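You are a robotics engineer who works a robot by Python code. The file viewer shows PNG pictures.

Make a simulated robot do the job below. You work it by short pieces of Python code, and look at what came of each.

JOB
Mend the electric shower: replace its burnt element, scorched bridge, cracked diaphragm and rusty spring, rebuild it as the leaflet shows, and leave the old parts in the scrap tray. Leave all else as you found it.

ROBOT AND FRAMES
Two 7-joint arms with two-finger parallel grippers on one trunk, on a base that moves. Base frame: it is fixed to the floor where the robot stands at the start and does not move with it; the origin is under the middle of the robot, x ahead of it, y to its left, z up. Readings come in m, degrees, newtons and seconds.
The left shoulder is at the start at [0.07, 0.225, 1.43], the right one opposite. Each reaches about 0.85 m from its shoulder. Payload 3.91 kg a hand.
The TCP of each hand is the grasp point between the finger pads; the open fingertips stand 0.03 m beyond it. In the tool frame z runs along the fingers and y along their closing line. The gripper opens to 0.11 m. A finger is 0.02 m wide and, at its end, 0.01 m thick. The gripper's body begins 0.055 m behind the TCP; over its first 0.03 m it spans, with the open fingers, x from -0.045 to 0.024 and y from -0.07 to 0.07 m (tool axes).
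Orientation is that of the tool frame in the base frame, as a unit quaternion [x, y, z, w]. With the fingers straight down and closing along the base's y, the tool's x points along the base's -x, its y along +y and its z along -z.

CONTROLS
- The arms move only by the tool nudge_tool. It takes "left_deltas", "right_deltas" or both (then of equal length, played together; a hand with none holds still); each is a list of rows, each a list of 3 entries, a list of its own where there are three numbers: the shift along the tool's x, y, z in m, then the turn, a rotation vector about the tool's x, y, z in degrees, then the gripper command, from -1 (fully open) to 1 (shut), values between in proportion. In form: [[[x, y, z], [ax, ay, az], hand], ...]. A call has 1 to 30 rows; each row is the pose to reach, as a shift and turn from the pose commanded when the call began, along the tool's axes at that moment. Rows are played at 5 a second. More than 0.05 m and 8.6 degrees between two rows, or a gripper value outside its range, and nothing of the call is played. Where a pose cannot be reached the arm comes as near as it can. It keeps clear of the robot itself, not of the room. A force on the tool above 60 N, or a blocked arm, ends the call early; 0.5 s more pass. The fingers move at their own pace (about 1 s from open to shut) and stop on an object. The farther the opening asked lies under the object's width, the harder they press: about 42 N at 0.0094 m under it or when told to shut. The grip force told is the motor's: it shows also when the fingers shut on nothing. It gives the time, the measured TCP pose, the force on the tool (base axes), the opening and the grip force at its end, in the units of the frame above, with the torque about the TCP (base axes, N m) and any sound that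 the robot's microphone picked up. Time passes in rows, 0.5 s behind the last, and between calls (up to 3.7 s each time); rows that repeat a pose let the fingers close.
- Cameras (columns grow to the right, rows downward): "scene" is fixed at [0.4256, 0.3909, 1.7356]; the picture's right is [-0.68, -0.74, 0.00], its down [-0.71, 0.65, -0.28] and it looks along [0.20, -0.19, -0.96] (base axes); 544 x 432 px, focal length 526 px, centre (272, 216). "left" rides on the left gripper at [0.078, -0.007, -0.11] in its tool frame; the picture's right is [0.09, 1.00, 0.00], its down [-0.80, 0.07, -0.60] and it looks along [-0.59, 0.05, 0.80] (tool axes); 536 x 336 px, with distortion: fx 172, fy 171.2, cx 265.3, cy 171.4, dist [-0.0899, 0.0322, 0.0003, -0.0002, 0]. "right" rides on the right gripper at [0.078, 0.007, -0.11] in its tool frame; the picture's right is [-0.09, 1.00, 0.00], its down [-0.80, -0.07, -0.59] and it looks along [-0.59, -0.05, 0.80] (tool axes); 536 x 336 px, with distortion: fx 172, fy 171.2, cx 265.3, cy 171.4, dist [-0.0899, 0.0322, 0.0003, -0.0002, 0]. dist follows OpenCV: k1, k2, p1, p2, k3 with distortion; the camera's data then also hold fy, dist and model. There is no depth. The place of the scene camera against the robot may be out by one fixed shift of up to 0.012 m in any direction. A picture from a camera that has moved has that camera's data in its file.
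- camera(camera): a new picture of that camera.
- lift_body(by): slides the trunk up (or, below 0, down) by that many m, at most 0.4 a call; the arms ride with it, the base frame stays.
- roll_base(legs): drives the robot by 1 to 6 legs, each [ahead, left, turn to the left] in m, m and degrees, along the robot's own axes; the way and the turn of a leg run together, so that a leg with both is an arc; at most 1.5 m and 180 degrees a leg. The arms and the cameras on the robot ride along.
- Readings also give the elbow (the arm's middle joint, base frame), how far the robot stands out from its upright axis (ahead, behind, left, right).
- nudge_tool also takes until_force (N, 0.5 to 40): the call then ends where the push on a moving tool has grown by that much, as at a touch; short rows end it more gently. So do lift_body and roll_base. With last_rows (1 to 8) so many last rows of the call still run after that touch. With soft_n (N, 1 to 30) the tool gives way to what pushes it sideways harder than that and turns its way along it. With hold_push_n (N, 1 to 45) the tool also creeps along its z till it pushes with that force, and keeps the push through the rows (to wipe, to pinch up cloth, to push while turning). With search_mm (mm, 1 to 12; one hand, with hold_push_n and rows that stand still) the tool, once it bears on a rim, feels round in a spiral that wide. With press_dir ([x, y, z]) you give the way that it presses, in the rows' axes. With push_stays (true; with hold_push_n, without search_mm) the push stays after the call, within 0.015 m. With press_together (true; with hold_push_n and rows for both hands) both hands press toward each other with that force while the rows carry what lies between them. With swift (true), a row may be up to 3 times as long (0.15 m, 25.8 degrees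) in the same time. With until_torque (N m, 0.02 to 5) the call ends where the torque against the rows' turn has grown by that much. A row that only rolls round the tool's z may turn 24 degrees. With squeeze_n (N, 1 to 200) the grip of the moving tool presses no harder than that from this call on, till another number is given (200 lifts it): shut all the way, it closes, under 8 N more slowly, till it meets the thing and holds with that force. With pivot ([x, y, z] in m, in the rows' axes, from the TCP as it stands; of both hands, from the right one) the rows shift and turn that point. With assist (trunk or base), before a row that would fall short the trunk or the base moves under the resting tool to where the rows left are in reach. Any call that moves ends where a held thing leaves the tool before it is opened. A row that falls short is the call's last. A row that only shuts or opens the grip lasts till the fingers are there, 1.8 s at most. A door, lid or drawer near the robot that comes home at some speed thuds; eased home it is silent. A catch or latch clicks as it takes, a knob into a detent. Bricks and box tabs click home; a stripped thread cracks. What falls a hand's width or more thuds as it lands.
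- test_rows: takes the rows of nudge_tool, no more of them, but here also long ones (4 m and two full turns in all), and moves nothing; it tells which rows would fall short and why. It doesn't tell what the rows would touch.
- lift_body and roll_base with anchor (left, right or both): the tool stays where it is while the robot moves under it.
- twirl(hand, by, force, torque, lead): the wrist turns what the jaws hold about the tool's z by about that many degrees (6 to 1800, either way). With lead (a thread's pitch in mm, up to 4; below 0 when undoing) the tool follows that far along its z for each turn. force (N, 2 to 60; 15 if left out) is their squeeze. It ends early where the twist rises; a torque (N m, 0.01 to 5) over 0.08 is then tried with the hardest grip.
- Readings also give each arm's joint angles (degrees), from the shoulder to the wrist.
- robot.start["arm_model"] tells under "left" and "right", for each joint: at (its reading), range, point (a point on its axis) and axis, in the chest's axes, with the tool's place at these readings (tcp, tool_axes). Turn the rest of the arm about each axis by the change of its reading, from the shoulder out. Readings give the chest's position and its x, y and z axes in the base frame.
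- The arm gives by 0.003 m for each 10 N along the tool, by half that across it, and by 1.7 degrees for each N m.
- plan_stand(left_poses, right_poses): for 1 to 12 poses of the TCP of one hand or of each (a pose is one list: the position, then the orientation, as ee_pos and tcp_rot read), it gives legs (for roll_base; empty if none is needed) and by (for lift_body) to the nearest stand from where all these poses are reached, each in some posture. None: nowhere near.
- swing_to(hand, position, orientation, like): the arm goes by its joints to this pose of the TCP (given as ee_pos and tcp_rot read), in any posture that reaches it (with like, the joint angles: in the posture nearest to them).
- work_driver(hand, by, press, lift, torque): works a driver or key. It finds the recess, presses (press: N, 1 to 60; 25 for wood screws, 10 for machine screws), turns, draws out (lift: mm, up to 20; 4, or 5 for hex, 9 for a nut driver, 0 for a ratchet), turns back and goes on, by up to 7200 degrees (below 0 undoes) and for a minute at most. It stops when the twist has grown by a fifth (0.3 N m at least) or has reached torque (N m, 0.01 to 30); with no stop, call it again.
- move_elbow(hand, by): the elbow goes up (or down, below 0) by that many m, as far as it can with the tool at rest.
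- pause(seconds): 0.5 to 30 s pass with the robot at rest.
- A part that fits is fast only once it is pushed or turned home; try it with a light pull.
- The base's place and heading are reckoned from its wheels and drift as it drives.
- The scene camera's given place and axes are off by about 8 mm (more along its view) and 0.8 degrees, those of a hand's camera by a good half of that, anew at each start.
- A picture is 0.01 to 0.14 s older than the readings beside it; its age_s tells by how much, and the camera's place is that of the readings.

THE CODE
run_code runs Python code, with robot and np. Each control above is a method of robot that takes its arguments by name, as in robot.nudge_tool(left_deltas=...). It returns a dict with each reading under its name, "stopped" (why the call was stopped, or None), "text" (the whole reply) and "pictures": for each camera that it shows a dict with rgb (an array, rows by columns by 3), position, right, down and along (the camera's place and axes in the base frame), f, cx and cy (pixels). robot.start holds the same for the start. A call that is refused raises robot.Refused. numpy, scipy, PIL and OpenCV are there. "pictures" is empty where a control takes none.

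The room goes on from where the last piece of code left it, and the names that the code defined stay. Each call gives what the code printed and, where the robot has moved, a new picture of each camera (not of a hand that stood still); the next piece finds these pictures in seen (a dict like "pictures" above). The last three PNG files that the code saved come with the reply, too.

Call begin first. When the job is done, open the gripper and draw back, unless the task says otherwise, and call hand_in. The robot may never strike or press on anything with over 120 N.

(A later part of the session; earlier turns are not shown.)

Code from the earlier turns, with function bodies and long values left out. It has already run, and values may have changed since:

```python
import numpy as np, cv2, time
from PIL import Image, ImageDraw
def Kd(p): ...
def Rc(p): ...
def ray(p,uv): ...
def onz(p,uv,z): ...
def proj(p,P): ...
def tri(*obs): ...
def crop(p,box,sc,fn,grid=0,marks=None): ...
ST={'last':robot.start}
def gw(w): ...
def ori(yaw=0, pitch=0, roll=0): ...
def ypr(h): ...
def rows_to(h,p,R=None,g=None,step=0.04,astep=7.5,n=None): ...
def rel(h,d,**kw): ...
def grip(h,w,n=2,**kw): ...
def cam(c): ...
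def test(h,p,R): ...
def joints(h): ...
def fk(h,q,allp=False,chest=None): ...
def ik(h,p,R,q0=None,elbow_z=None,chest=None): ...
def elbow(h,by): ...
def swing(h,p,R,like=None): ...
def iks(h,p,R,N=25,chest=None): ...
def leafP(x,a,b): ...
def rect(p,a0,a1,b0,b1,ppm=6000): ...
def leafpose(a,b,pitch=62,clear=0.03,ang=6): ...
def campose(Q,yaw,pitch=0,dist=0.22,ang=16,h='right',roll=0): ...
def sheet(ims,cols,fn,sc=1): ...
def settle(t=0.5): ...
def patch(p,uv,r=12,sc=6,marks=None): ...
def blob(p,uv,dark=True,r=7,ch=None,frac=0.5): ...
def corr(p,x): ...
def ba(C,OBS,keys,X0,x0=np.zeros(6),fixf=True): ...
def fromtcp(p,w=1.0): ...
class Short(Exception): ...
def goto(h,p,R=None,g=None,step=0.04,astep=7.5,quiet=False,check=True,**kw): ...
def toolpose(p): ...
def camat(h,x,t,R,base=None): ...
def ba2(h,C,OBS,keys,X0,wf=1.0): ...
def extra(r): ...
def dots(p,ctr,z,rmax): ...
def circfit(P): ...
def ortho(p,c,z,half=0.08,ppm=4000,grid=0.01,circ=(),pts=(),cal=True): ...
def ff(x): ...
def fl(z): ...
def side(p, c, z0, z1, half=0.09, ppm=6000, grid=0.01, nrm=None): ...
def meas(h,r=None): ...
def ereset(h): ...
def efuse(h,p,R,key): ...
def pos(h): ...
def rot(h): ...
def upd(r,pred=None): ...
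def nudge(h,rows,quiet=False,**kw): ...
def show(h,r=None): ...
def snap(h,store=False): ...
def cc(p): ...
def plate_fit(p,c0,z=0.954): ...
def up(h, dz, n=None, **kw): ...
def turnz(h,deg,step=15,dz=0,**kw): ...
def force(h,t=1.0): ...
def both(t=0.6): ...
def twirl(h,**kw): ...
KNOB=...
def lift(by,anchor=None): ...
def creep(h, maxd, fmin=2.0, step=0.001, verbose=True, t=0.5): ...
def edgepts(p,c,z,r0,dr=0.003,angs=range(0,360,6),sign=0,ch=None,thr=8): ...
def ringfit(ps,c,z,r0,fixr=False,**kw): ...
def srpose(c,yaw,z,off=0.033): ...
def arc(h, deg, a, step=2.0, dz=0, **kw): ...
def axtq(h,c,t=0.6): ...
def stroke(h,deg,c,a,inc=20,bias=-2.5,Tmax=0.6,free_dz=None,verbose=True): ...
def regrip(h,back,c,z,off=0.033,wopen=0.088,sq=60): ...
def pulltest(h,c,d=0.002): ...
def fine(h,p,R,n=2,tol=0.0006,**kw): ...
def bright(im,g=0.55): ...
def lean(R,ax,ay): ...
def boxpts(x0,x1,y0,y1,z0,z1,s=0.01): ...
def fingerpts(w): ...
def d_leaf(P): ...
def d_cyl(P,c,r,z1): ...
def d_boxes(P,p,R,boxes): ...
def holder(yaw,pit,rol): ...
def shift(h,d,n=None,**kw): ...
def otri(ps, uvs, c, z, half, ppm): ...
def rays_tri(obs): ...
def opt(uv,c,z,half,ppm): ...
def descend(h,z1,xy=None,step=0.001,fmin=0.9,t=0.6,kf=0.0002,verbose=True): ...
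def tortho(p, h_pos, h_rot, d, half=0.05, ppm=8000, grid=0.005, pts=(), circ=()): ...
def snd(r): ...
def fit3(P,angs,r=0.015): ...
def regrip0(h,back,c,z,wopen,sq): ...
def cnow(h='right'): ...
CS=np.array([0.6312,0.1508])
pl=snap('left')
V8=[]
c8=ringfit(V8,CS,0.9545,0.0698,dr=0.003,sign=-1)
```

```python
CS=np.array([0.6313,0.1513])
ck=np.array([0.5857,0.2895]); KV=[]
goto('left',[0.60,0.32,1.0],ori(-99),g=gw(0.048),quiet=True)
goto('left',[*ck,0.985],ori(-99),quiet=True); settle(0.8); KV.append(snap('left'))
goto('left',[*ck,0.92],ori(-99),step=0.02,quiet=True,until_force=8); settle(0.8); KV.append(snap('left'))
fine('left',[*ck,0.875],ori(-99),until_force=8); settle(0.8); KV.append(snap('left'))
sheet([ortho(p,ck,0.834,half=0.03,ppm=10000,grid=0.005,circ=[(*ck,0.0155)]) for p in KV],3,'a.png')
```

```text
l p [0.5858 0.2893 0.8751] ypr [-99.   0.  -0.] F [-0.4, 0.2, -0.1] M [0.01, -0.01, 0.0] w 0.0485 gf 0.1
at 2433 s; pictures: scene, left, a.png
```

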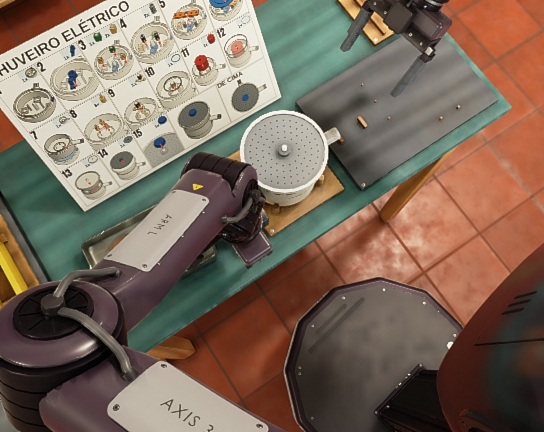

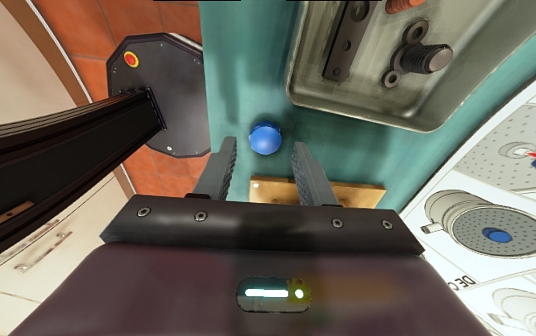

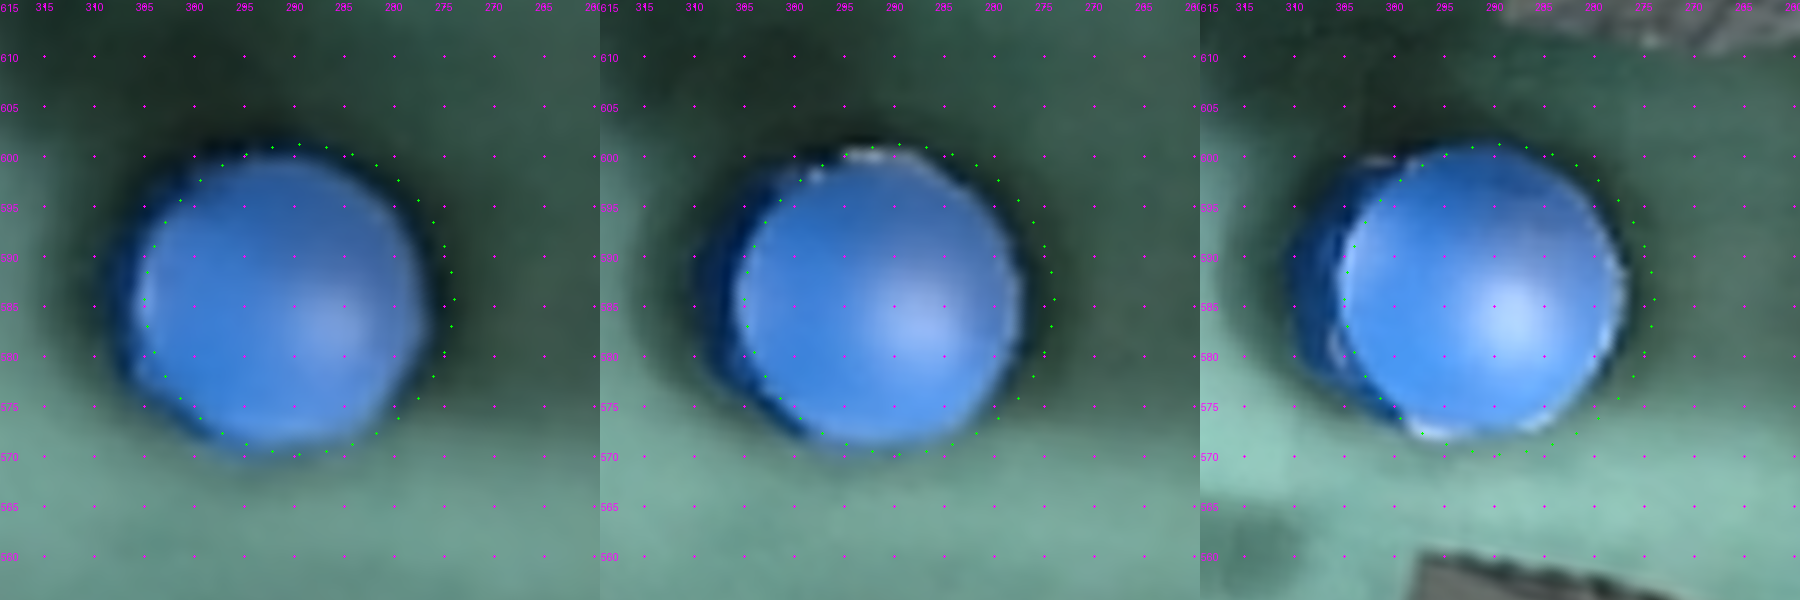

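```python
ck2=np.array([0.586,0.2906])
fine('left',[*ck2,0.857],ori(-99),tol=0.0004,until_force=8)
print(descend('left',0.8515,xy=ck2,step=0.0015,fmin=1.0,verbose=False)); print(pos('left'))
grip('left',0.0,n=5,squeeze_n=20); force('left'); KG=pos('left').copy()
up('left',0.01,quiet=True); force('left')
up('left',0.06,quiet=True); settle(0.6)
p=snap('left'); P=pos('left'); R=rot('left')
sheet([tortho(p,P,R,KG[2]-0.832,half=0.03,ppm=11000,circ=[(0,0,0.0147)]),tortho(p,P,R,KG[2]-0.820,half=0.03,ppm=11000,circ=[(0,0,0.0152)])],2,'a.png')
```

```text
l p [0.5859 0.2907 0.8569] ypr [-99.   0.   0.] F [-0.3, 0.1, -1.1] M [0.0, 0.0, 0.02] w 0.0485 gf 0.1
False
[0.5858 0.2904 0.8516]
l p [0.5857 0.2904 0.8517] ypr [-98.8   0.1   0. ] F [0.8, 0.2, 2.5] M [-0.03, -0.01, 0.0] w 0.0307 gf 20.4
   mean F [0.72, -0.1, 2.25] M [-0.01, 0.01, 0.02]
   mean F [0.07, 0.04, -0.27] M [-0.01, -0.01, 0.0]
at 2452 s; pictures: scene, left, a.png
```

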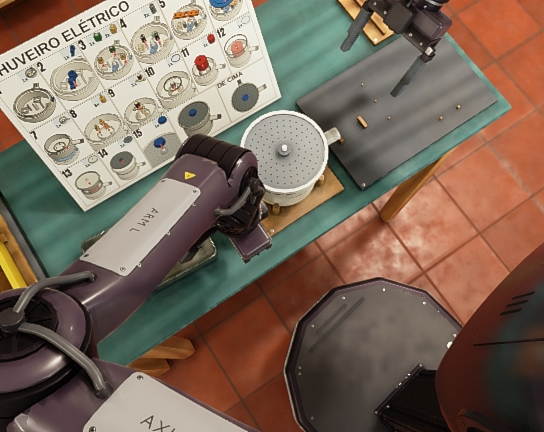

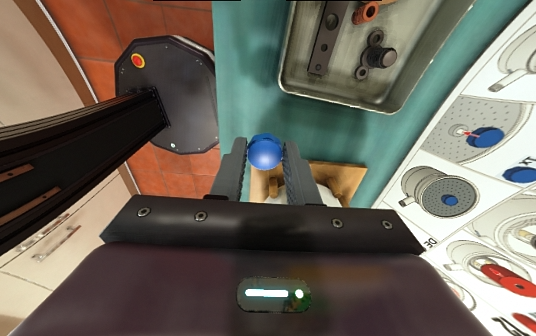

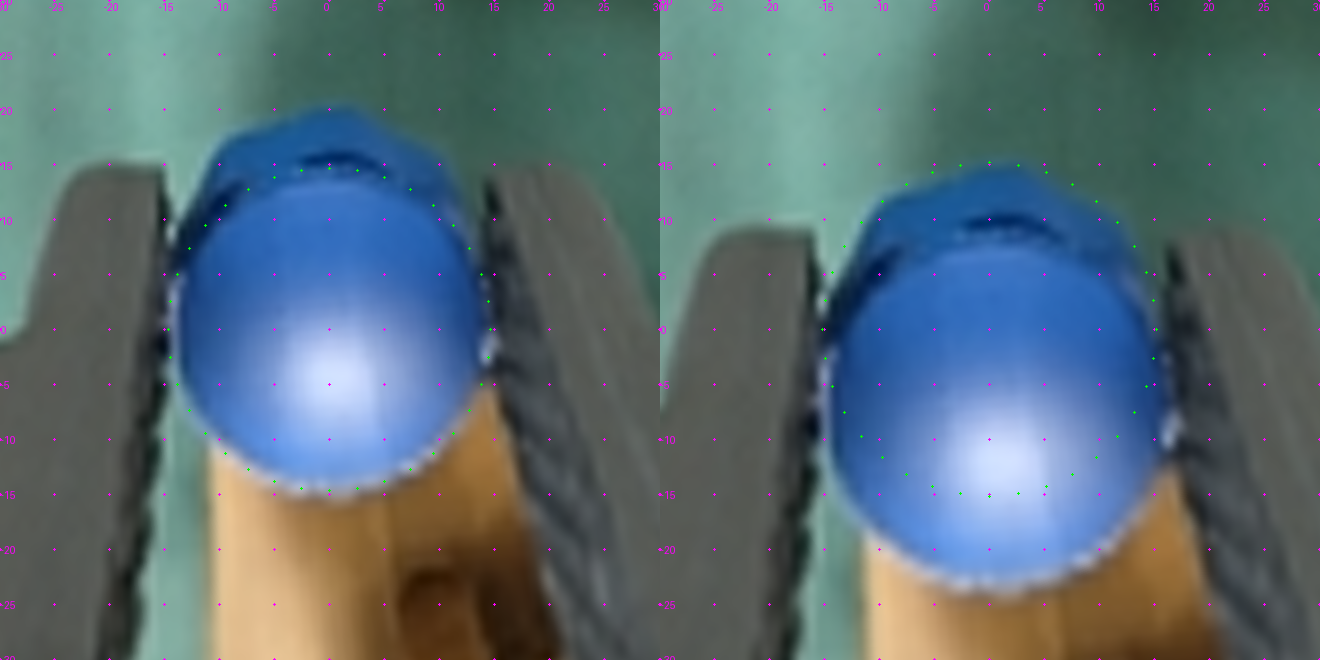

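```python
goto('left',[0.59,0.29,1.025],ori(-99),quiet=True)
goto('left',[*CS,1.025],ori(-99),quiet=True); settle(0.8); pa=snap('left'); Pa=(pos('left').copy(),rot('left'))
CK=CS+ori(-99).apply([0.0004,0,0])[:2]
fine('left',[*CK,1.008],ori(-99),tol=0.0003,n=3); force('left'); print(joints('left'))
goto('right',[0.631,0.02,1.02],ori(90,32),quiet=True); settle(0.8)
pr=snap('right'); pb=snap('left')
sheet([bright(side(pr,CS,0.94,1.0,half=0.04,ppm=11000,grid=0.005),0.8)],1,'b.png')
sheet([ortho(p,CS,0.9545,half=0.08,ppm=4500,circ=[(*CS,0.0698)]) for p in (pa,pb)],2,'a.png')
print(ringfit([pa,pb],CS,0.9545,0.0698,dr=0.003,sign=-1))
```

```text
l p [0.631  0.1519 1.0078] ypr [-99.  -0.   0.] F [0.1, 0.7, 0.3] M [0.01, -0.02, 0.01] w 0.0307 gf 20.0
   mean F [-0.16, 0.29, -0.26] M [-0.02, -0.04, -0.01]
[85.4, 2.8, -111.6, 78.6, -67.7, -0.5, 67.5]
   ring [0.6324 0.1511 0.0697] 52 inl 50
   ring [0.6322 0.1504 0.0697] 51 inl 47
[0.6323 0.1508 0.0697]
at 2463 s; pictures: scene, right, left, b.png, a.png
```

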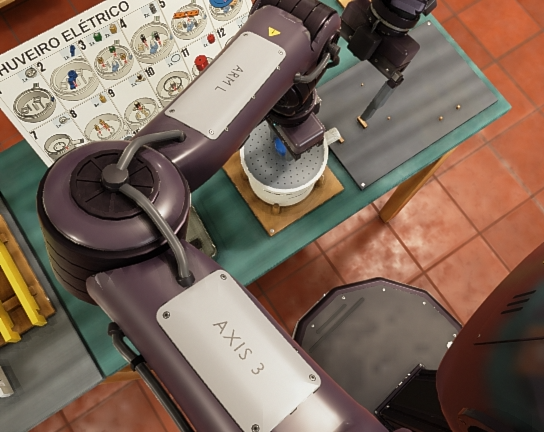

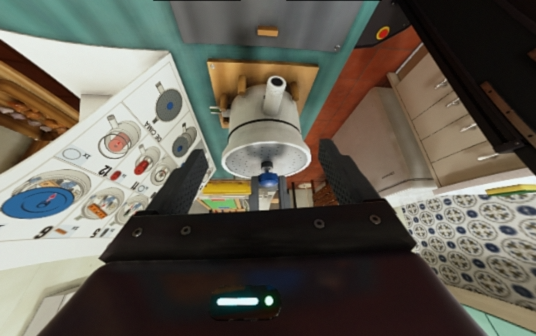

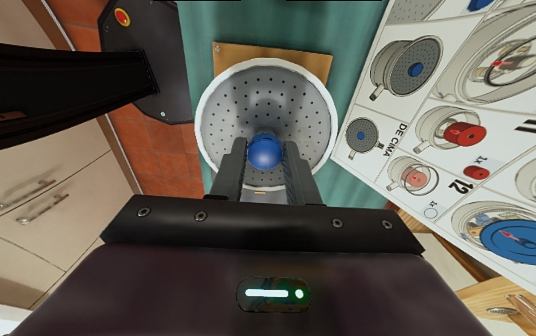

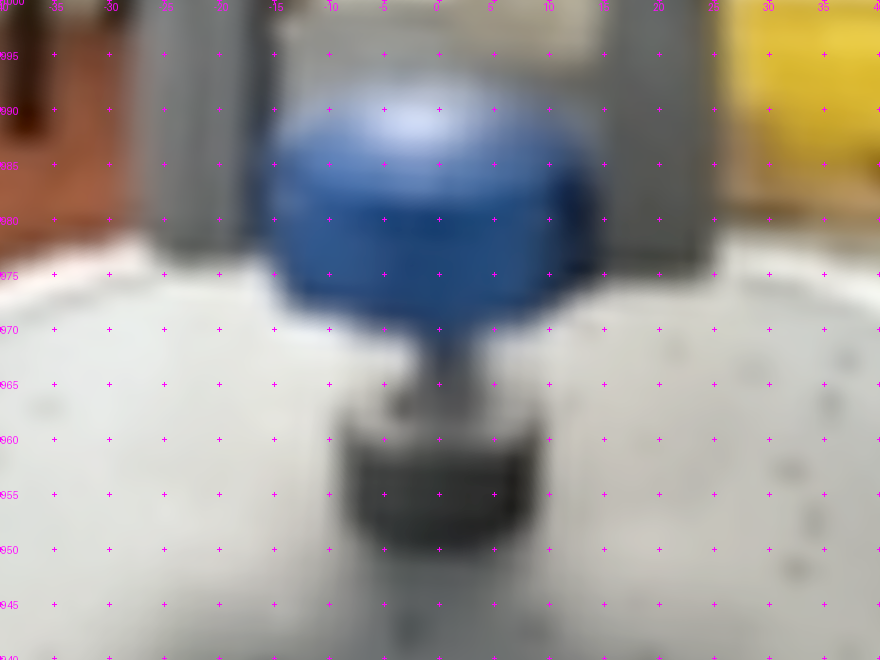

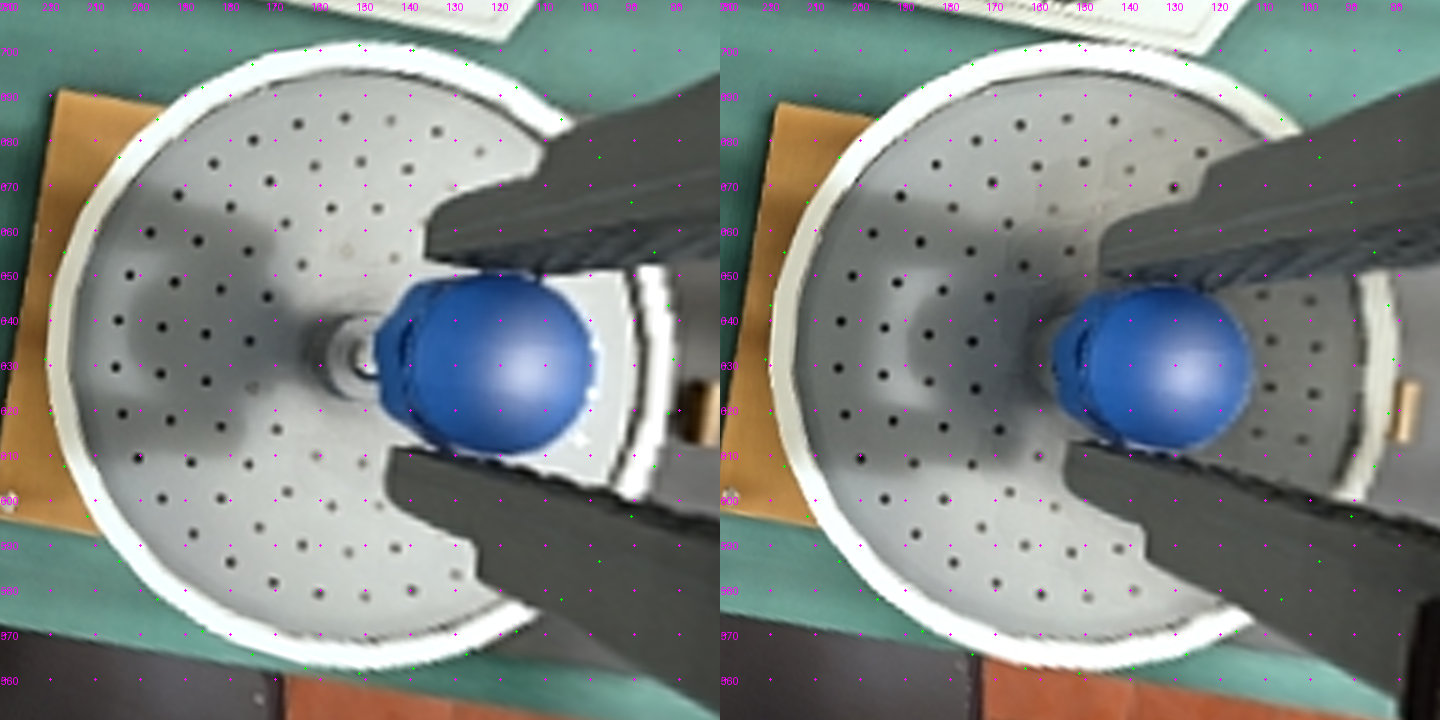

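```python
CK=np.array([0.6323,0.1512])
fine('left',[*CK,1.006],ori(-99),tol=0.0003,n=3)
print(descend('left',0.996,xy=CK,step=0.0008,fmin=1.2))
pr=snap('right')
sheet([bright(side(pr,CS,0.94,1.0,half=0.04,ppm=11000,grid=0.005),0.8)],1,'b.png')
```

```text
l p [0.6323 0.151  1.0059] ypr [-99.  -0.   0.] F [-0.9, 0.5, -1.0] M [-0.02, 0.0, -0.01] w 0.0307 gf 20.7
   [0.6323 0.1509 1.0051] [ 0.02  0.13 -0.08] [0.0, 0.02, -0.02]
   [0.6322 0.1509 1.0044] [ 0.18 -0.11 -0.28] [0.02, 0.02, -0.01]
   [0.632  0.1512 1.004 ] [0.06 0.06 0.22] [0.0, -0.01, -0.02]
   [0.6323 0.1513 1.0034] [-0.05  0.13 -0.4 ] [0.01, 0.01, -0.03]
   [0.6323 0.151  1.0025] [ 0.16  0.1  -0.02] [0.03, 0.0, 0.02]
   [0.6323 0.1512 1.0017] [-0.03  0.07 -0.14] [-0.02, 0.01, -0.02]
   [0.6323 0.1512 1.001 ] [ 0.04 -0.14 -0.12] [0.0, -0.02, -0.02]
   [0.6323 0.1512 1.0002] [0.11 0.19 0.19] [0.0, 0.01, -0.01]
   [0.6323 0.1512 0.9996] [-0.09 -0.37 -0.92] [0.01, 0.02, -0.04]
   [0.6323 0.1512 0.9992] [ 0.85 -0.52  1.97] [0.0, 0.03, -0.01]
   check [ 0.57 -0.63  2.82]
True
at 2477 s; pictures: scene, left, b.png
```

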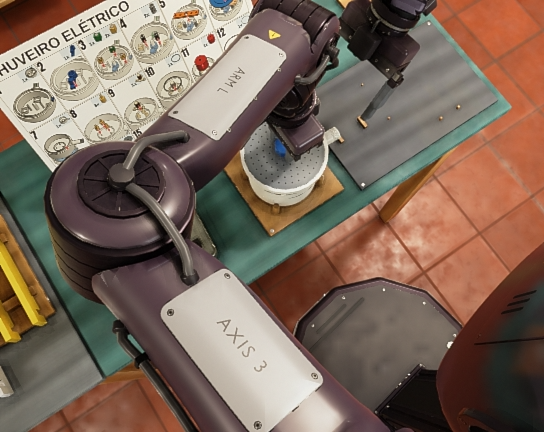

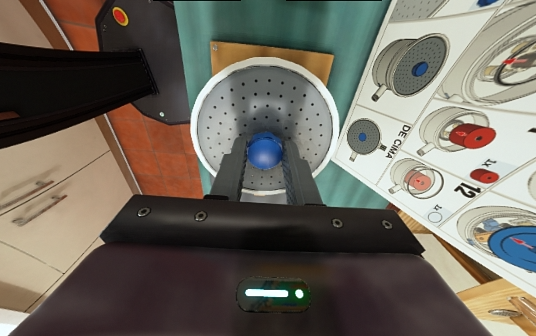

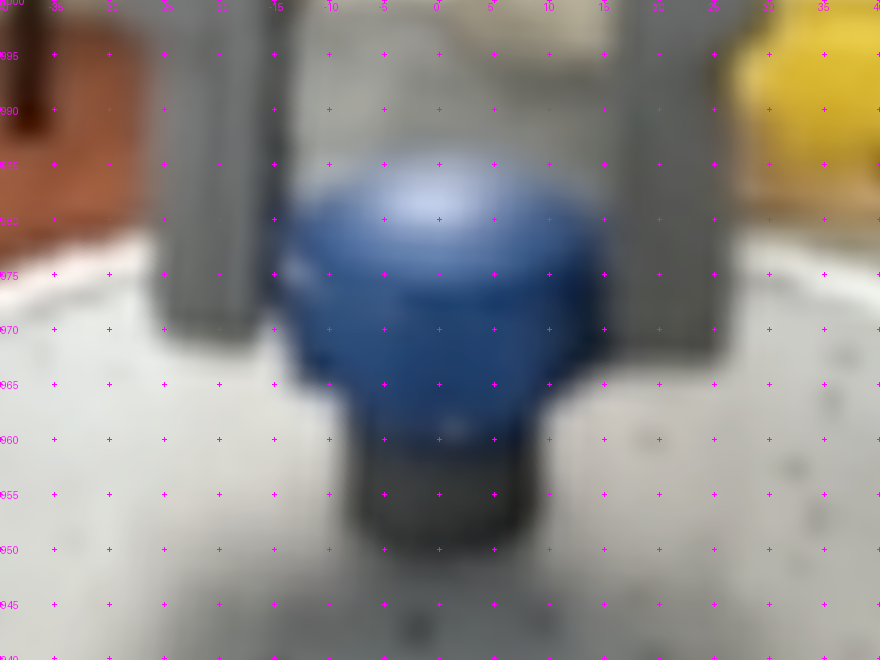

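```python
goto('right',[0.631,-0.05,1.01],ori(90,35),quiet=True)
d,log=stroke('left',-180,CK,[0,0,0],inc=20,bias=2.5,Tmax=0.15)
print(d,pos('left'),joints('left'))
for i in range(4):
    up('left',0.0008,quiet=True); T,F=axtq('left',CK); print(pos('left'))
    if F[2]<-2.0: break
```

```text
yaw -99.2 z 1.0008 F [ 0.27 -0.66  2.38] M [-0.01 -0.02  0.03] Taxis 0.03 w 0.0304
   yaw -119.1 z 1.0007 F [ 0.34 -0.06  4.67] M [0.01 0.02 0.02] Taxis 0.02 w 0.0304
   yaw -139.0 z 1.0007 F [-0.64 -0.02 -0.05] M [ 0.   -0.03  0.03] Taxis 0.03 w 0.0303
   yaw -159.0 z 1.0005 F [ 0.48 -0.36  4.26] M [0.   0.   0.04] Taxis 0.04 w 0.0303
   yaw -179.0 z 1.0005 F [-0.05 -0.55  1.42] M [ 0.01 -0.01  0.03] Taxis 0.03 w 0.0303
   yaw 161.1 z 1.0008 F [0.26 1.42 3.75] M [0.01 0.05 0.03] Taxis 0.03 w 0.0303
   yaw 141.2 z 1.0005 F [-0.61  0.61 -0.6 ] M [-0.01  0.01 -0.03] Taxis -0.03 w 0.0298
   yaw 121.2 z 1.0004 F [-0.01 -0.56  2.  ] M [-0.01 -0.04 -0.03] Taxis -0.03 w 0.0298
   yaw 101.2 z 1.0003 F [-0.69 -1.69  2.97] M [-0.04  0.01  0.03] Taxis 0.03 w 0.0298
   yaw 81.2 z 0.9997 F [-0.29 -1.28  2.66] M [0.   0.04 0.01] Taxis 0.01 w 0.0298
-180 [0.6312 0.1512 1.    ] [97.9, -4.4, -129.9, 82.2, -50.3, 12.7, -100.4]
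   yaw 81.2 z 0.9998 F [ 0.92 -0.83 -0.45] M [-0.04  0.03 -0.01] Taxis -0.01 w 0.0298
[0.6311 0.1515 1.0004]
   yaw 81.2 z 0.9998 F [ 0.38 -0.98 -3.83] M [-0.02 -0.02 -0.04] Taxis -0.04 w 0.0298
[0.631  0.1516 1.0008]
at 2497 s; pictures: scene, right, left
```

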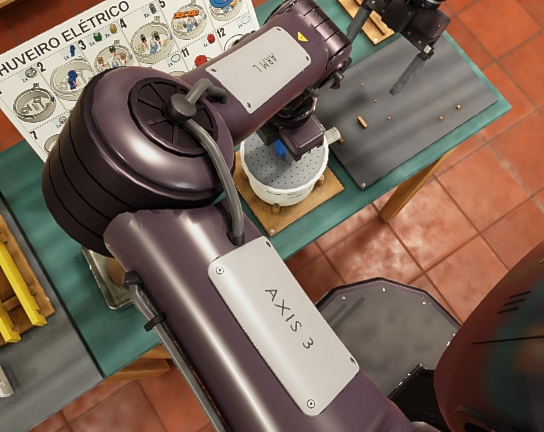

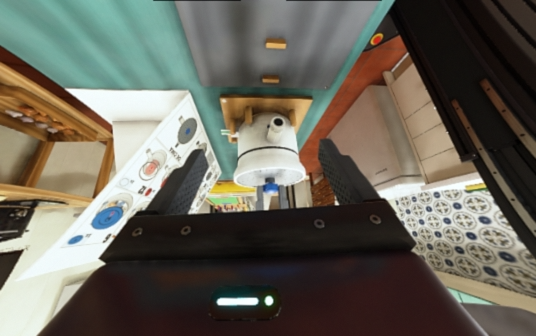

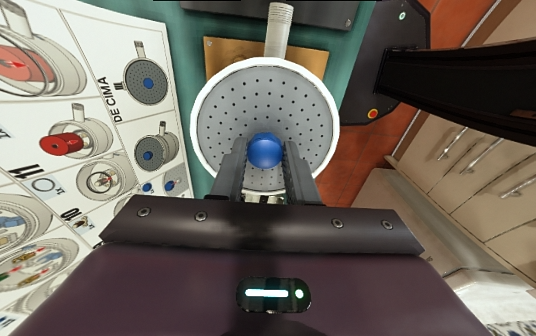

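```python
up('left',-0.0008,quiet=True)
grip('left',0.040,n=3,quiet=True); ereset('left')
turnz('left',130,quiet=True)
CK=np.array([0.6318,0.1512])
fine('left',[*CK,0.9985],ori(-149),tol=0.0004)
r=twirl('left',by=1080,force=15,lead=1.5); print(r['text'][:600])
pr=snap('right')
sheet([bright(side(pr,CS,0.94,1.0,half=0.04,ppm=11000,grid=0.005),0.8)],1,'b.png')
```

```text
l p [0.6319 0.151  0.9983] ypr [-149.    0.   -0.] F [0.2, -0.4, -0.7] M [0.01, 0.0, 0.02] w 0.0398 gf 0.1
   >> fingers rolled: 1080.0 / strokes: 7
l p [0.6316 0.151  0.9936] ypr [30.4 -0.5  0. ] F [1.0, 0.5, 0.4] M [-0.01, -0.01, 0.0] w 0.0484 gf 0.0
[91.7, -1.1, -122.4, 79.5, -58.0, 7.5, -157.4]
time_s: 2566.5
left_ee_pos: [0.6316, 0.151, 0.9936]
left_tcp_rot: [-0.262, 0.965, -0.001, -0.004]
left_force: [1.0, 0.5, 0.4]
left_mean force: [0.06, -0.19, -0.25]
left_moment: [-0.01, -0.01, 0.0]
left_grip_width: 0.0484
left_gripper_force: 0.0
left_joint angles: [91.7, -1.1, -122.4, 79.5, -58.0, 7.5, -157.4]
left_elbow: [0.5468, 0.388, 1.4041]
right_ee_pos: [0.6318, -0.0495, 1.0069]
right_tcp_rot: [-0.674, 0.675, 0.214, 0.208]
right_force: [-0.2, -0.7, 0.6]
right_mean force: [0.03, -0.1, 0.16]
right_moment: [0.02, 0.02, 0.04]
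right_grip_width: 0.0995
right_gripper_force: 0.0
right_joint angle
at 2567 s; pictures: scene, left, b.png
```

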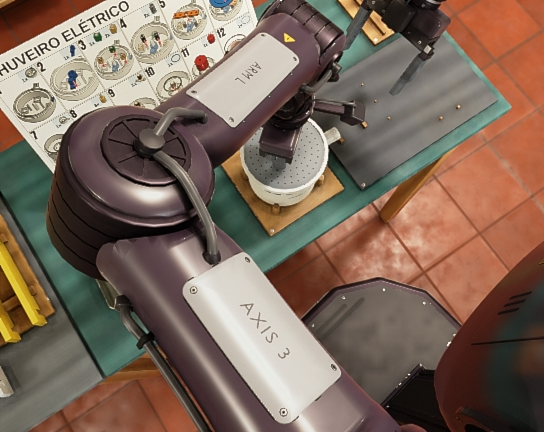

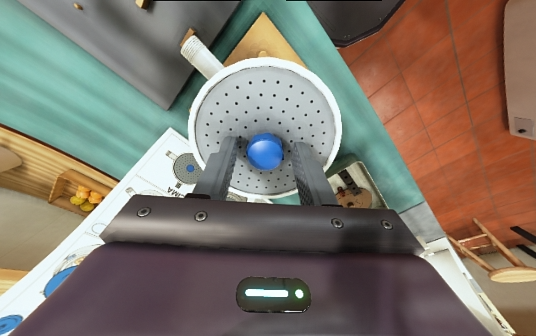

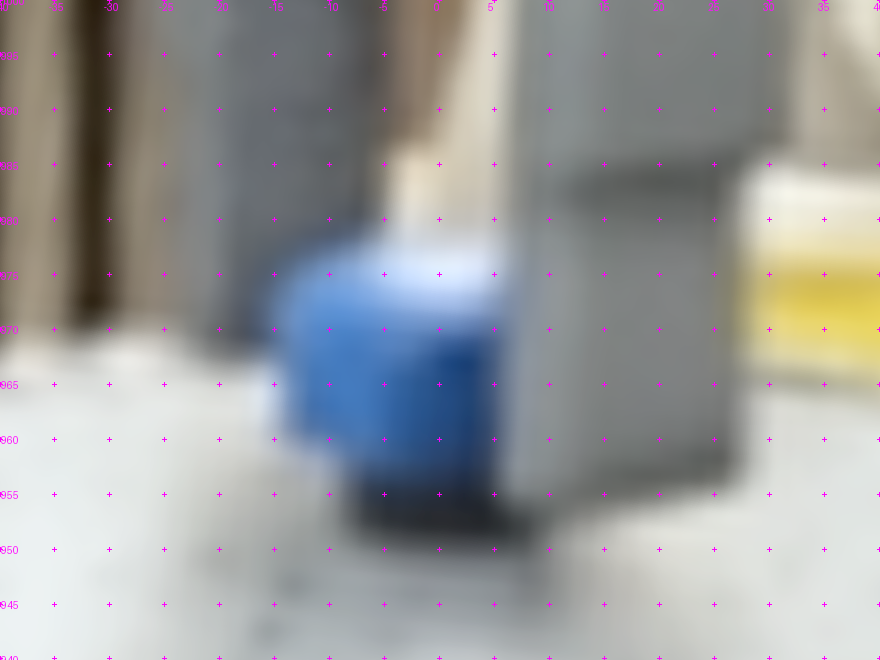

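```python
turnz('left',300,quiet=True)
fine('left',[*CK,0.9915],ori(-30),tol=0.0004); print(joints('left'))
grip('left',0.0,n=5,squeeze_n=30)
d,log=stroke('left',-280,CK,[0,0,0],inc=14,bias=1.0,Tmax=0.125)
print(d,pos('left'),joints('left'))
```

```text
l p [0.6321 0.1514 0.9915] ypr [-30.    0.1   0. ] F [0.3, 0.5, 0.5] M [-0.02, -0.04, 0.03] w 0.0484 gf 0.1
[75.4, 4.6, -99.8, 74.1, -75.2, -11.6, 129.3]
l p [0.6323 0.1513 0.9914] ypr [-30.    0.    0.1] F [-1.1, -2.4, 2.2] M [-0.03, -0.02, 0.0] w 0.0301 gf 27.5
   yaw -30.0 z 0.9914 F [ 0.36 -1.2   2.32] M [ 0.04 -0.08  0.03] Taxis 0.03 w 0.0301
   yaw -44.1 z 0.9914 F [ 0.51 -1.02 -3.08] M [-0.01 -0.02  0.01] Taxis 0.01 w 0.0296
   yaw -58.1 z 0.9912 F [-0.97  0.63  0.02] M [-0.01  0.04  0.  ] Taxis 0.00 w 0.0296
   yaw -72.0 z 0.9912 F [-0.71 -1.08  1.95] M [ 0.02 -0.09  0.  ] Taxis 0.00 w 0.0296
   yaw -86.0 z 0.9911 F [-0.48 -1.66  2.  ] M [-0.03 -0.07  0.03] Taxis 0.03 w 0.0296
   yaw -100.1 z 0.9912 F [-1.96 -1.54 -0.09] M [-0.01  0.11 -0.02] Taxis -0.02 w 0.0296
   yaw -114.0 z 0.9913 F [-2.35 -1.19  0.09] M [-0.05  0.13  0.  ] Taxis -0.00 w 0.0296
   yaw -128.0 z 0.9914 F [-0.83 -1.14  0.19] M [ 0.   -0.03 -0.01] Taxis -0.01 w 0.03
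   yaw -142.0 z 0.9907 F [-1.67 -1.35 -0.22] M [-0.1   0.06  0.02] Taxis 0.01 w 0.03
   yaw -156.0 z 0.9913 F [-1.36 -1.36  2.24] M [ 0.01 -0.08  0.01] Taxis 0.01 w 0.03
   yaw -170.1 z 0.9913 F [-2.44 -1.36  0.07] M [-0.07  0.09  0.01] Taxis 0.01 w 0.03
   yaw 175.9 z 0.9922 F [-1.74 -0.14  0.16] M [-0.08  0.14  0.01] Taxis 0.01 w 0.03
   yaw 161.9 z 0.9920 F [-1.67  0.68  2.37] M [-0.04  0.01  0.03] Taxis 0.03 w 0.0299
   yaw 147.9 z 0.9903 F [-0.92  1.36  0.43] M [-0.03  0.03  0.04] Taxis 0.04 w 0.0299
   yaw 134.0 z 0.9905 F [-1.48  1.67  2.5 ] M [-0.01  0.01  0.15] Taxis 0.15 w 0.0299
-196 [0.6325 0.151  0.9908] [95.1, -4.0, -128.5, 80.2, -52.2, 11.1, -49.6]
at 2601 s; pictures: scene, left
```

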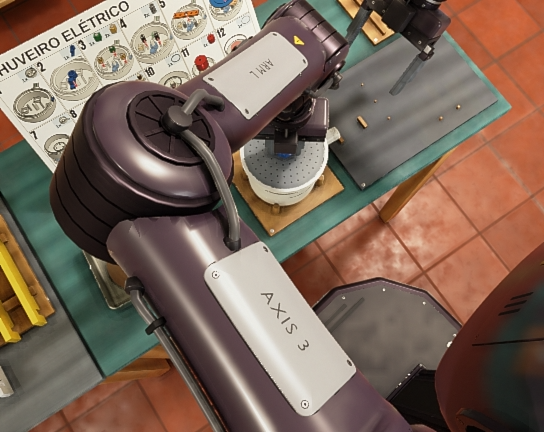

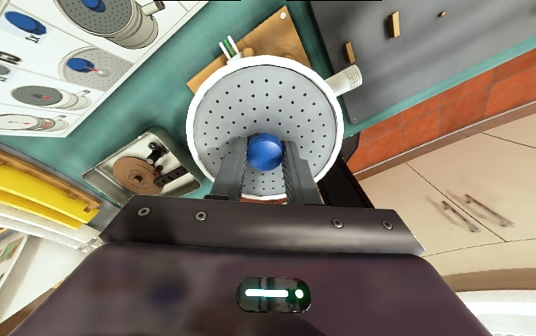

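```python
def mT(h,n=5):
    return np.mean([settle(0.5)[h+'_moment'][2] for k in range(n)])
print(mT('left'))
for i in range(5):
    r=turnz('left',-2,quiet=True); T=mT('left'); print(ypr('left')[0],T,ST['last']['left_grip_width'],snd(r))
    if T>0.19: break
```

```text
0.10800000000000001
132.0516444772681 0.098 0.0299 []
130.09733370010747 0.10600000000000001 0.0299 []
128.15173820851254 0.10399999999999998 0.0299 []
126.15661437127132 0.11399999999999999 0.0299 []
124.18720757539194 0.092 0.0299 []
at 2619 s; pictures: scene, left
```

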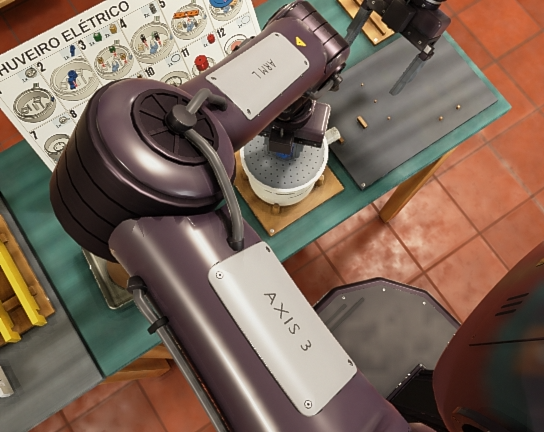

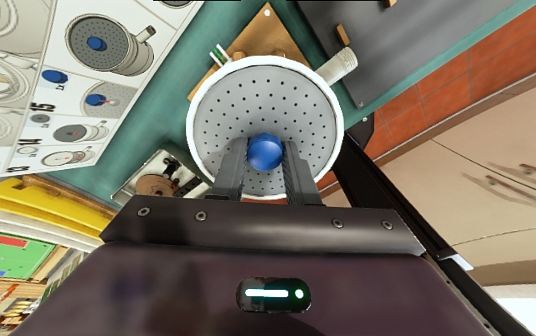

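```python
KI=[snap('left')]
for i in range(12):
    r=turnz('left',-6,step=3,quiet=True); T=mT('left'); print(ypr('left')[0],round(T,3),ST['last']['left_grip_width'],ST['last']['left_mean force'],snd(r)); KI.append(snap('left'))
    if T>0.15 or snd(r): break
ims=[Image.fromarray(p['rgb'][120:185,232:297]).resize((390,390),Image.BICUBIC) for p in KI]
sheet(ims,4,'a.png')
```

```text
118.20880651373687 0.114 0.0299 [-1.0, 1.14, 2.87] []
112.23755301117843 0.126 0.0299 [-1.4, 0.95, 2.92] []
106.23548746673202 0.13 0.0299 [-1.03, 1.06, 2.96] []
100.24478005751915 0.112 0.0299 [0.2, 2.34, 3.63] []
94.26382090642375 0.144 0.0299 [-0.5, 1.9, 0.09] []
88.30249000306323 0.166 0.0299 [-0.98, 2.74, 2.01] []
at 2639 s; pictures: scene, left, a.png
```

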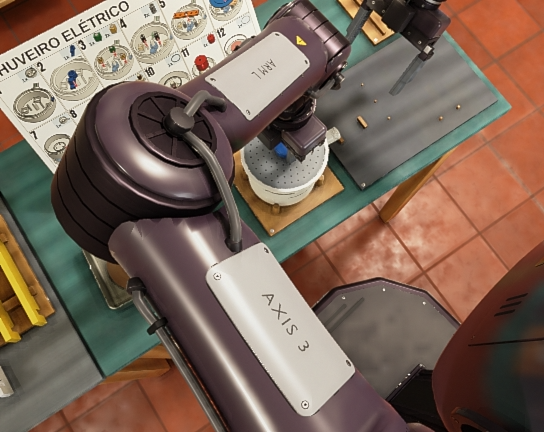

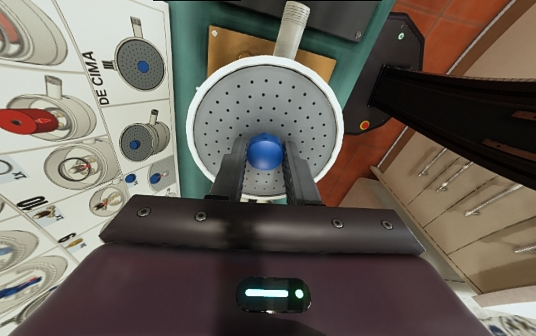

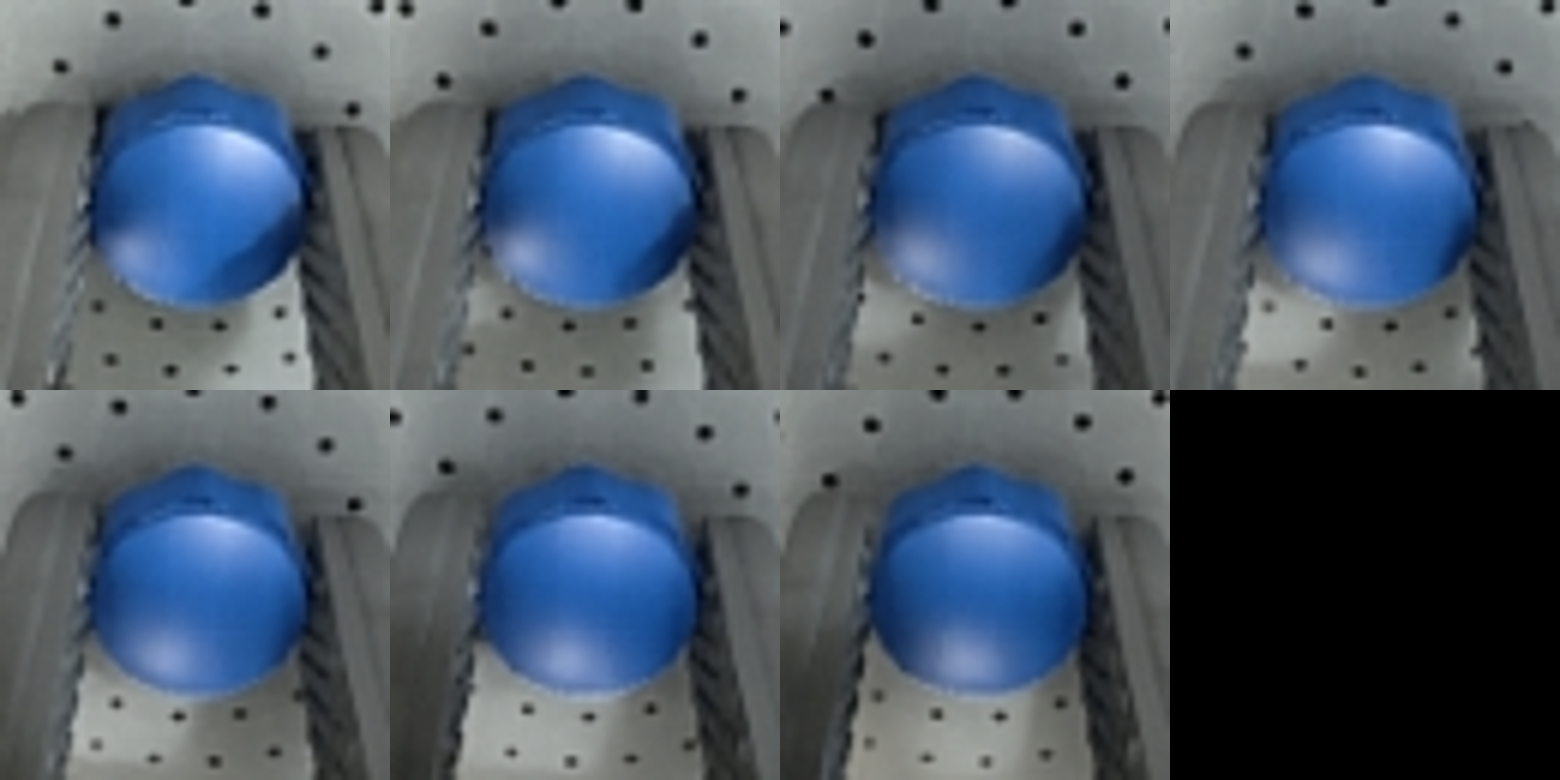

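```python
r=settle(0.6); print(pos('left'),ypr('left'),r['left_grip_width'],r['left_mean force'],r['left_moment'])
if pos('left')[2]<1.0:
    turnz('left',0.3,quiet=True)
    grip('left',0.048,n=3); ereset('left')
    up('left',0.035,quiet=True)
FV=[]
for yaw in (170,-100):
    goto('left',[0.632,0.151,1.03],ori(yaw),g=gw(0.1),quiet=True); settle(0.8); FV.append(snap('left'))
pr=snap('right')
print(ringfit(FV,CS,0.9545,0.0698,dr=0.003,sign=-1))
sheet([ortho(p,CS,0.9545,half=0.09,ppm=4000) for p in FV],2,'a.png')
sheet([bright(side(pr,CS,0.80,1.0,half=0.11,ppm=4500,grid=0.01),0.9)],1,'b.png')
```

```text
[0.6322 0.1511 0.9904] [88.3036  0.221   0.0807] 0.0299 [-0.03, 2.94, 1.67] [0.21, 0.1, 0.11]
l p [0.6321 0.151  0.9903] ypr [88.5  0.2  0. ] F [0.6, -0.5, 0.7] M [-0.02, -0.01, -0.05] w 0.0479 gf 0.1
   ring [0.6306 0.1503 0.0701] 57 inl 54
   ring [0.6323 0.1504 0.0697] 60 inl 57
[0.6315 0.1503 0.0699]
at 2650 s; pictures: scene, left, a.png, b.png
```

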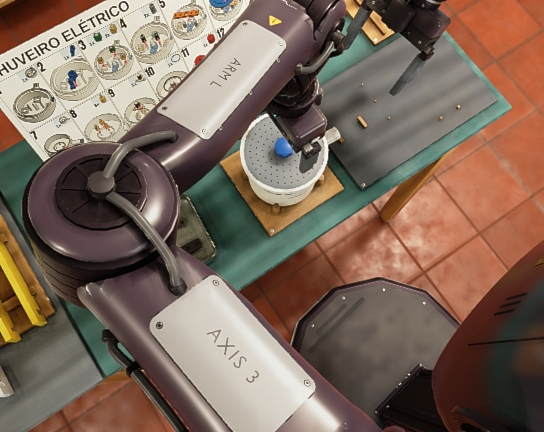

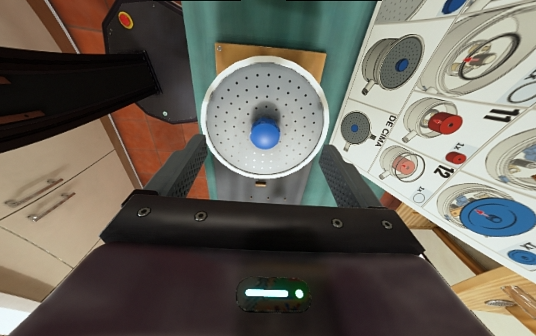

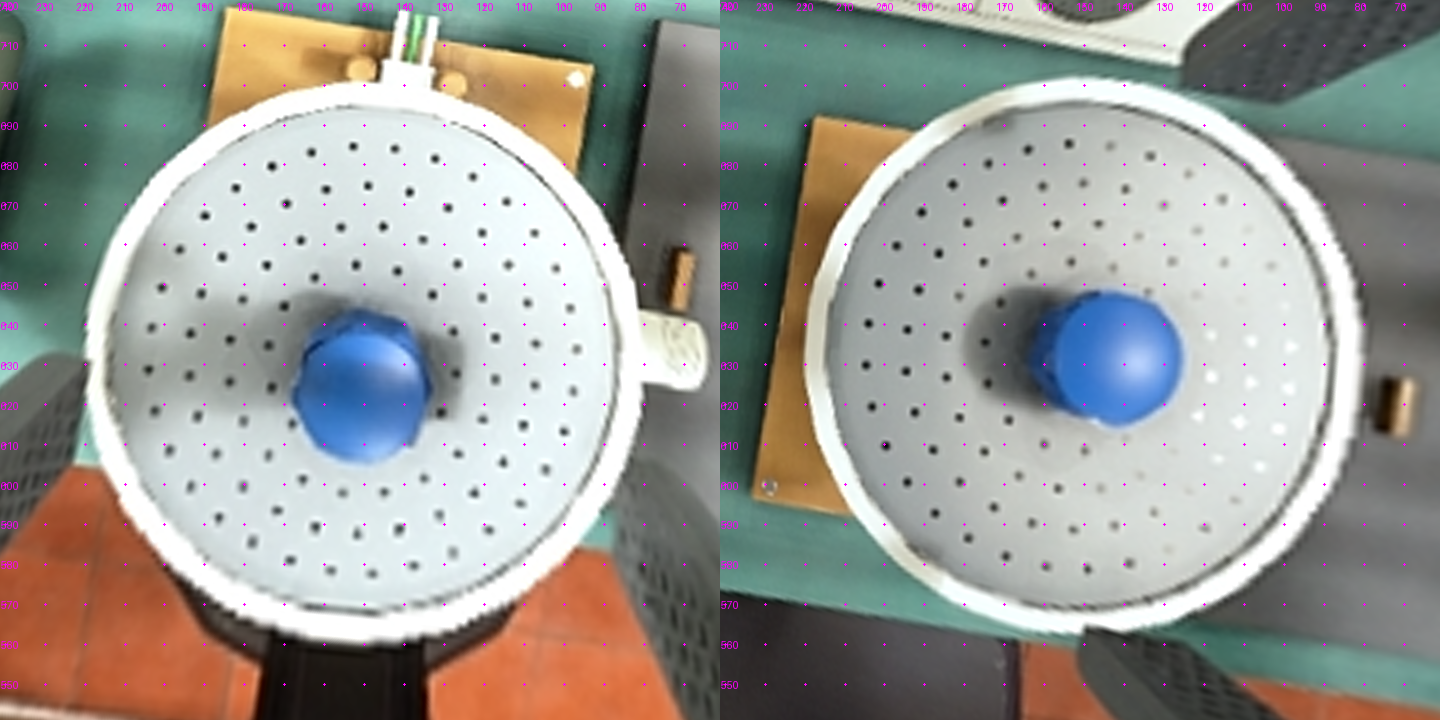

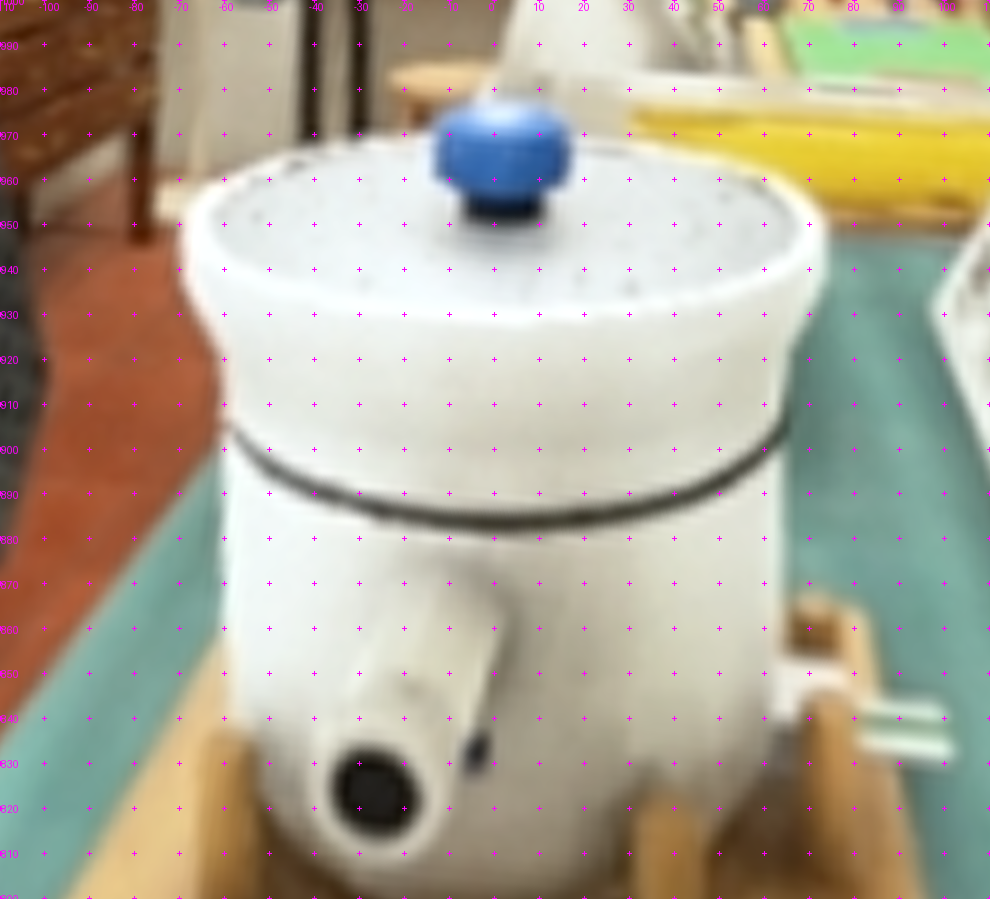

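```python
goto('left',[0.63,0.28,1.04],ori(-100),quiet=True)
goto('left',[0.675,0.385,0.97],ori(-103.6),g=-1.0,quiet=True); settle(0.8)
pt=snap('left')
sheet([bright(ortho(pt,(0.685,0.41),0.825,half=0.12,ppm=3600,grid=0),0.7)],1,'b.png')
goto('left',[0.62,0.42,1.08],ori(-100),quiet=True)
try: goto('left',[0.55,0.58,1.10],ori(-100),quiet=True)
except Exception as e: print('L',e)
try:
    goto('right',[0.60,-0.15,1.08],ori(90,10),g=-1.0,quiet=True)
    goto('right',[0.52,-0.28,1.10],ori(90,0),quiet=True)
except Exception as e: print('R',e)
r=both(1.0); print(r['left_grip_width'],r['right_grip_width'])
ps=robot.camera(camera='scene')['pictures']['scene']
p0=robot.start['pictures']['scene']
sheet([Image.fromarray(p0['rgb']),Image.fromarray(ps['rgb'])],2,'a.png',sc=1.6)
```

```text
L [0.5481, 0.578, 1.1003] [-0.16, -0.1, 0.02] [-0.04, 0.02, -0.01] | R [0.5253, -0.2761, 1.1005] [-0.33, 0.13, -0.02] [0.04, 0.01, 0.02]
0.1099 0.1096
at 2663 s; pictures: scene, right, left, b.png, a.png
```

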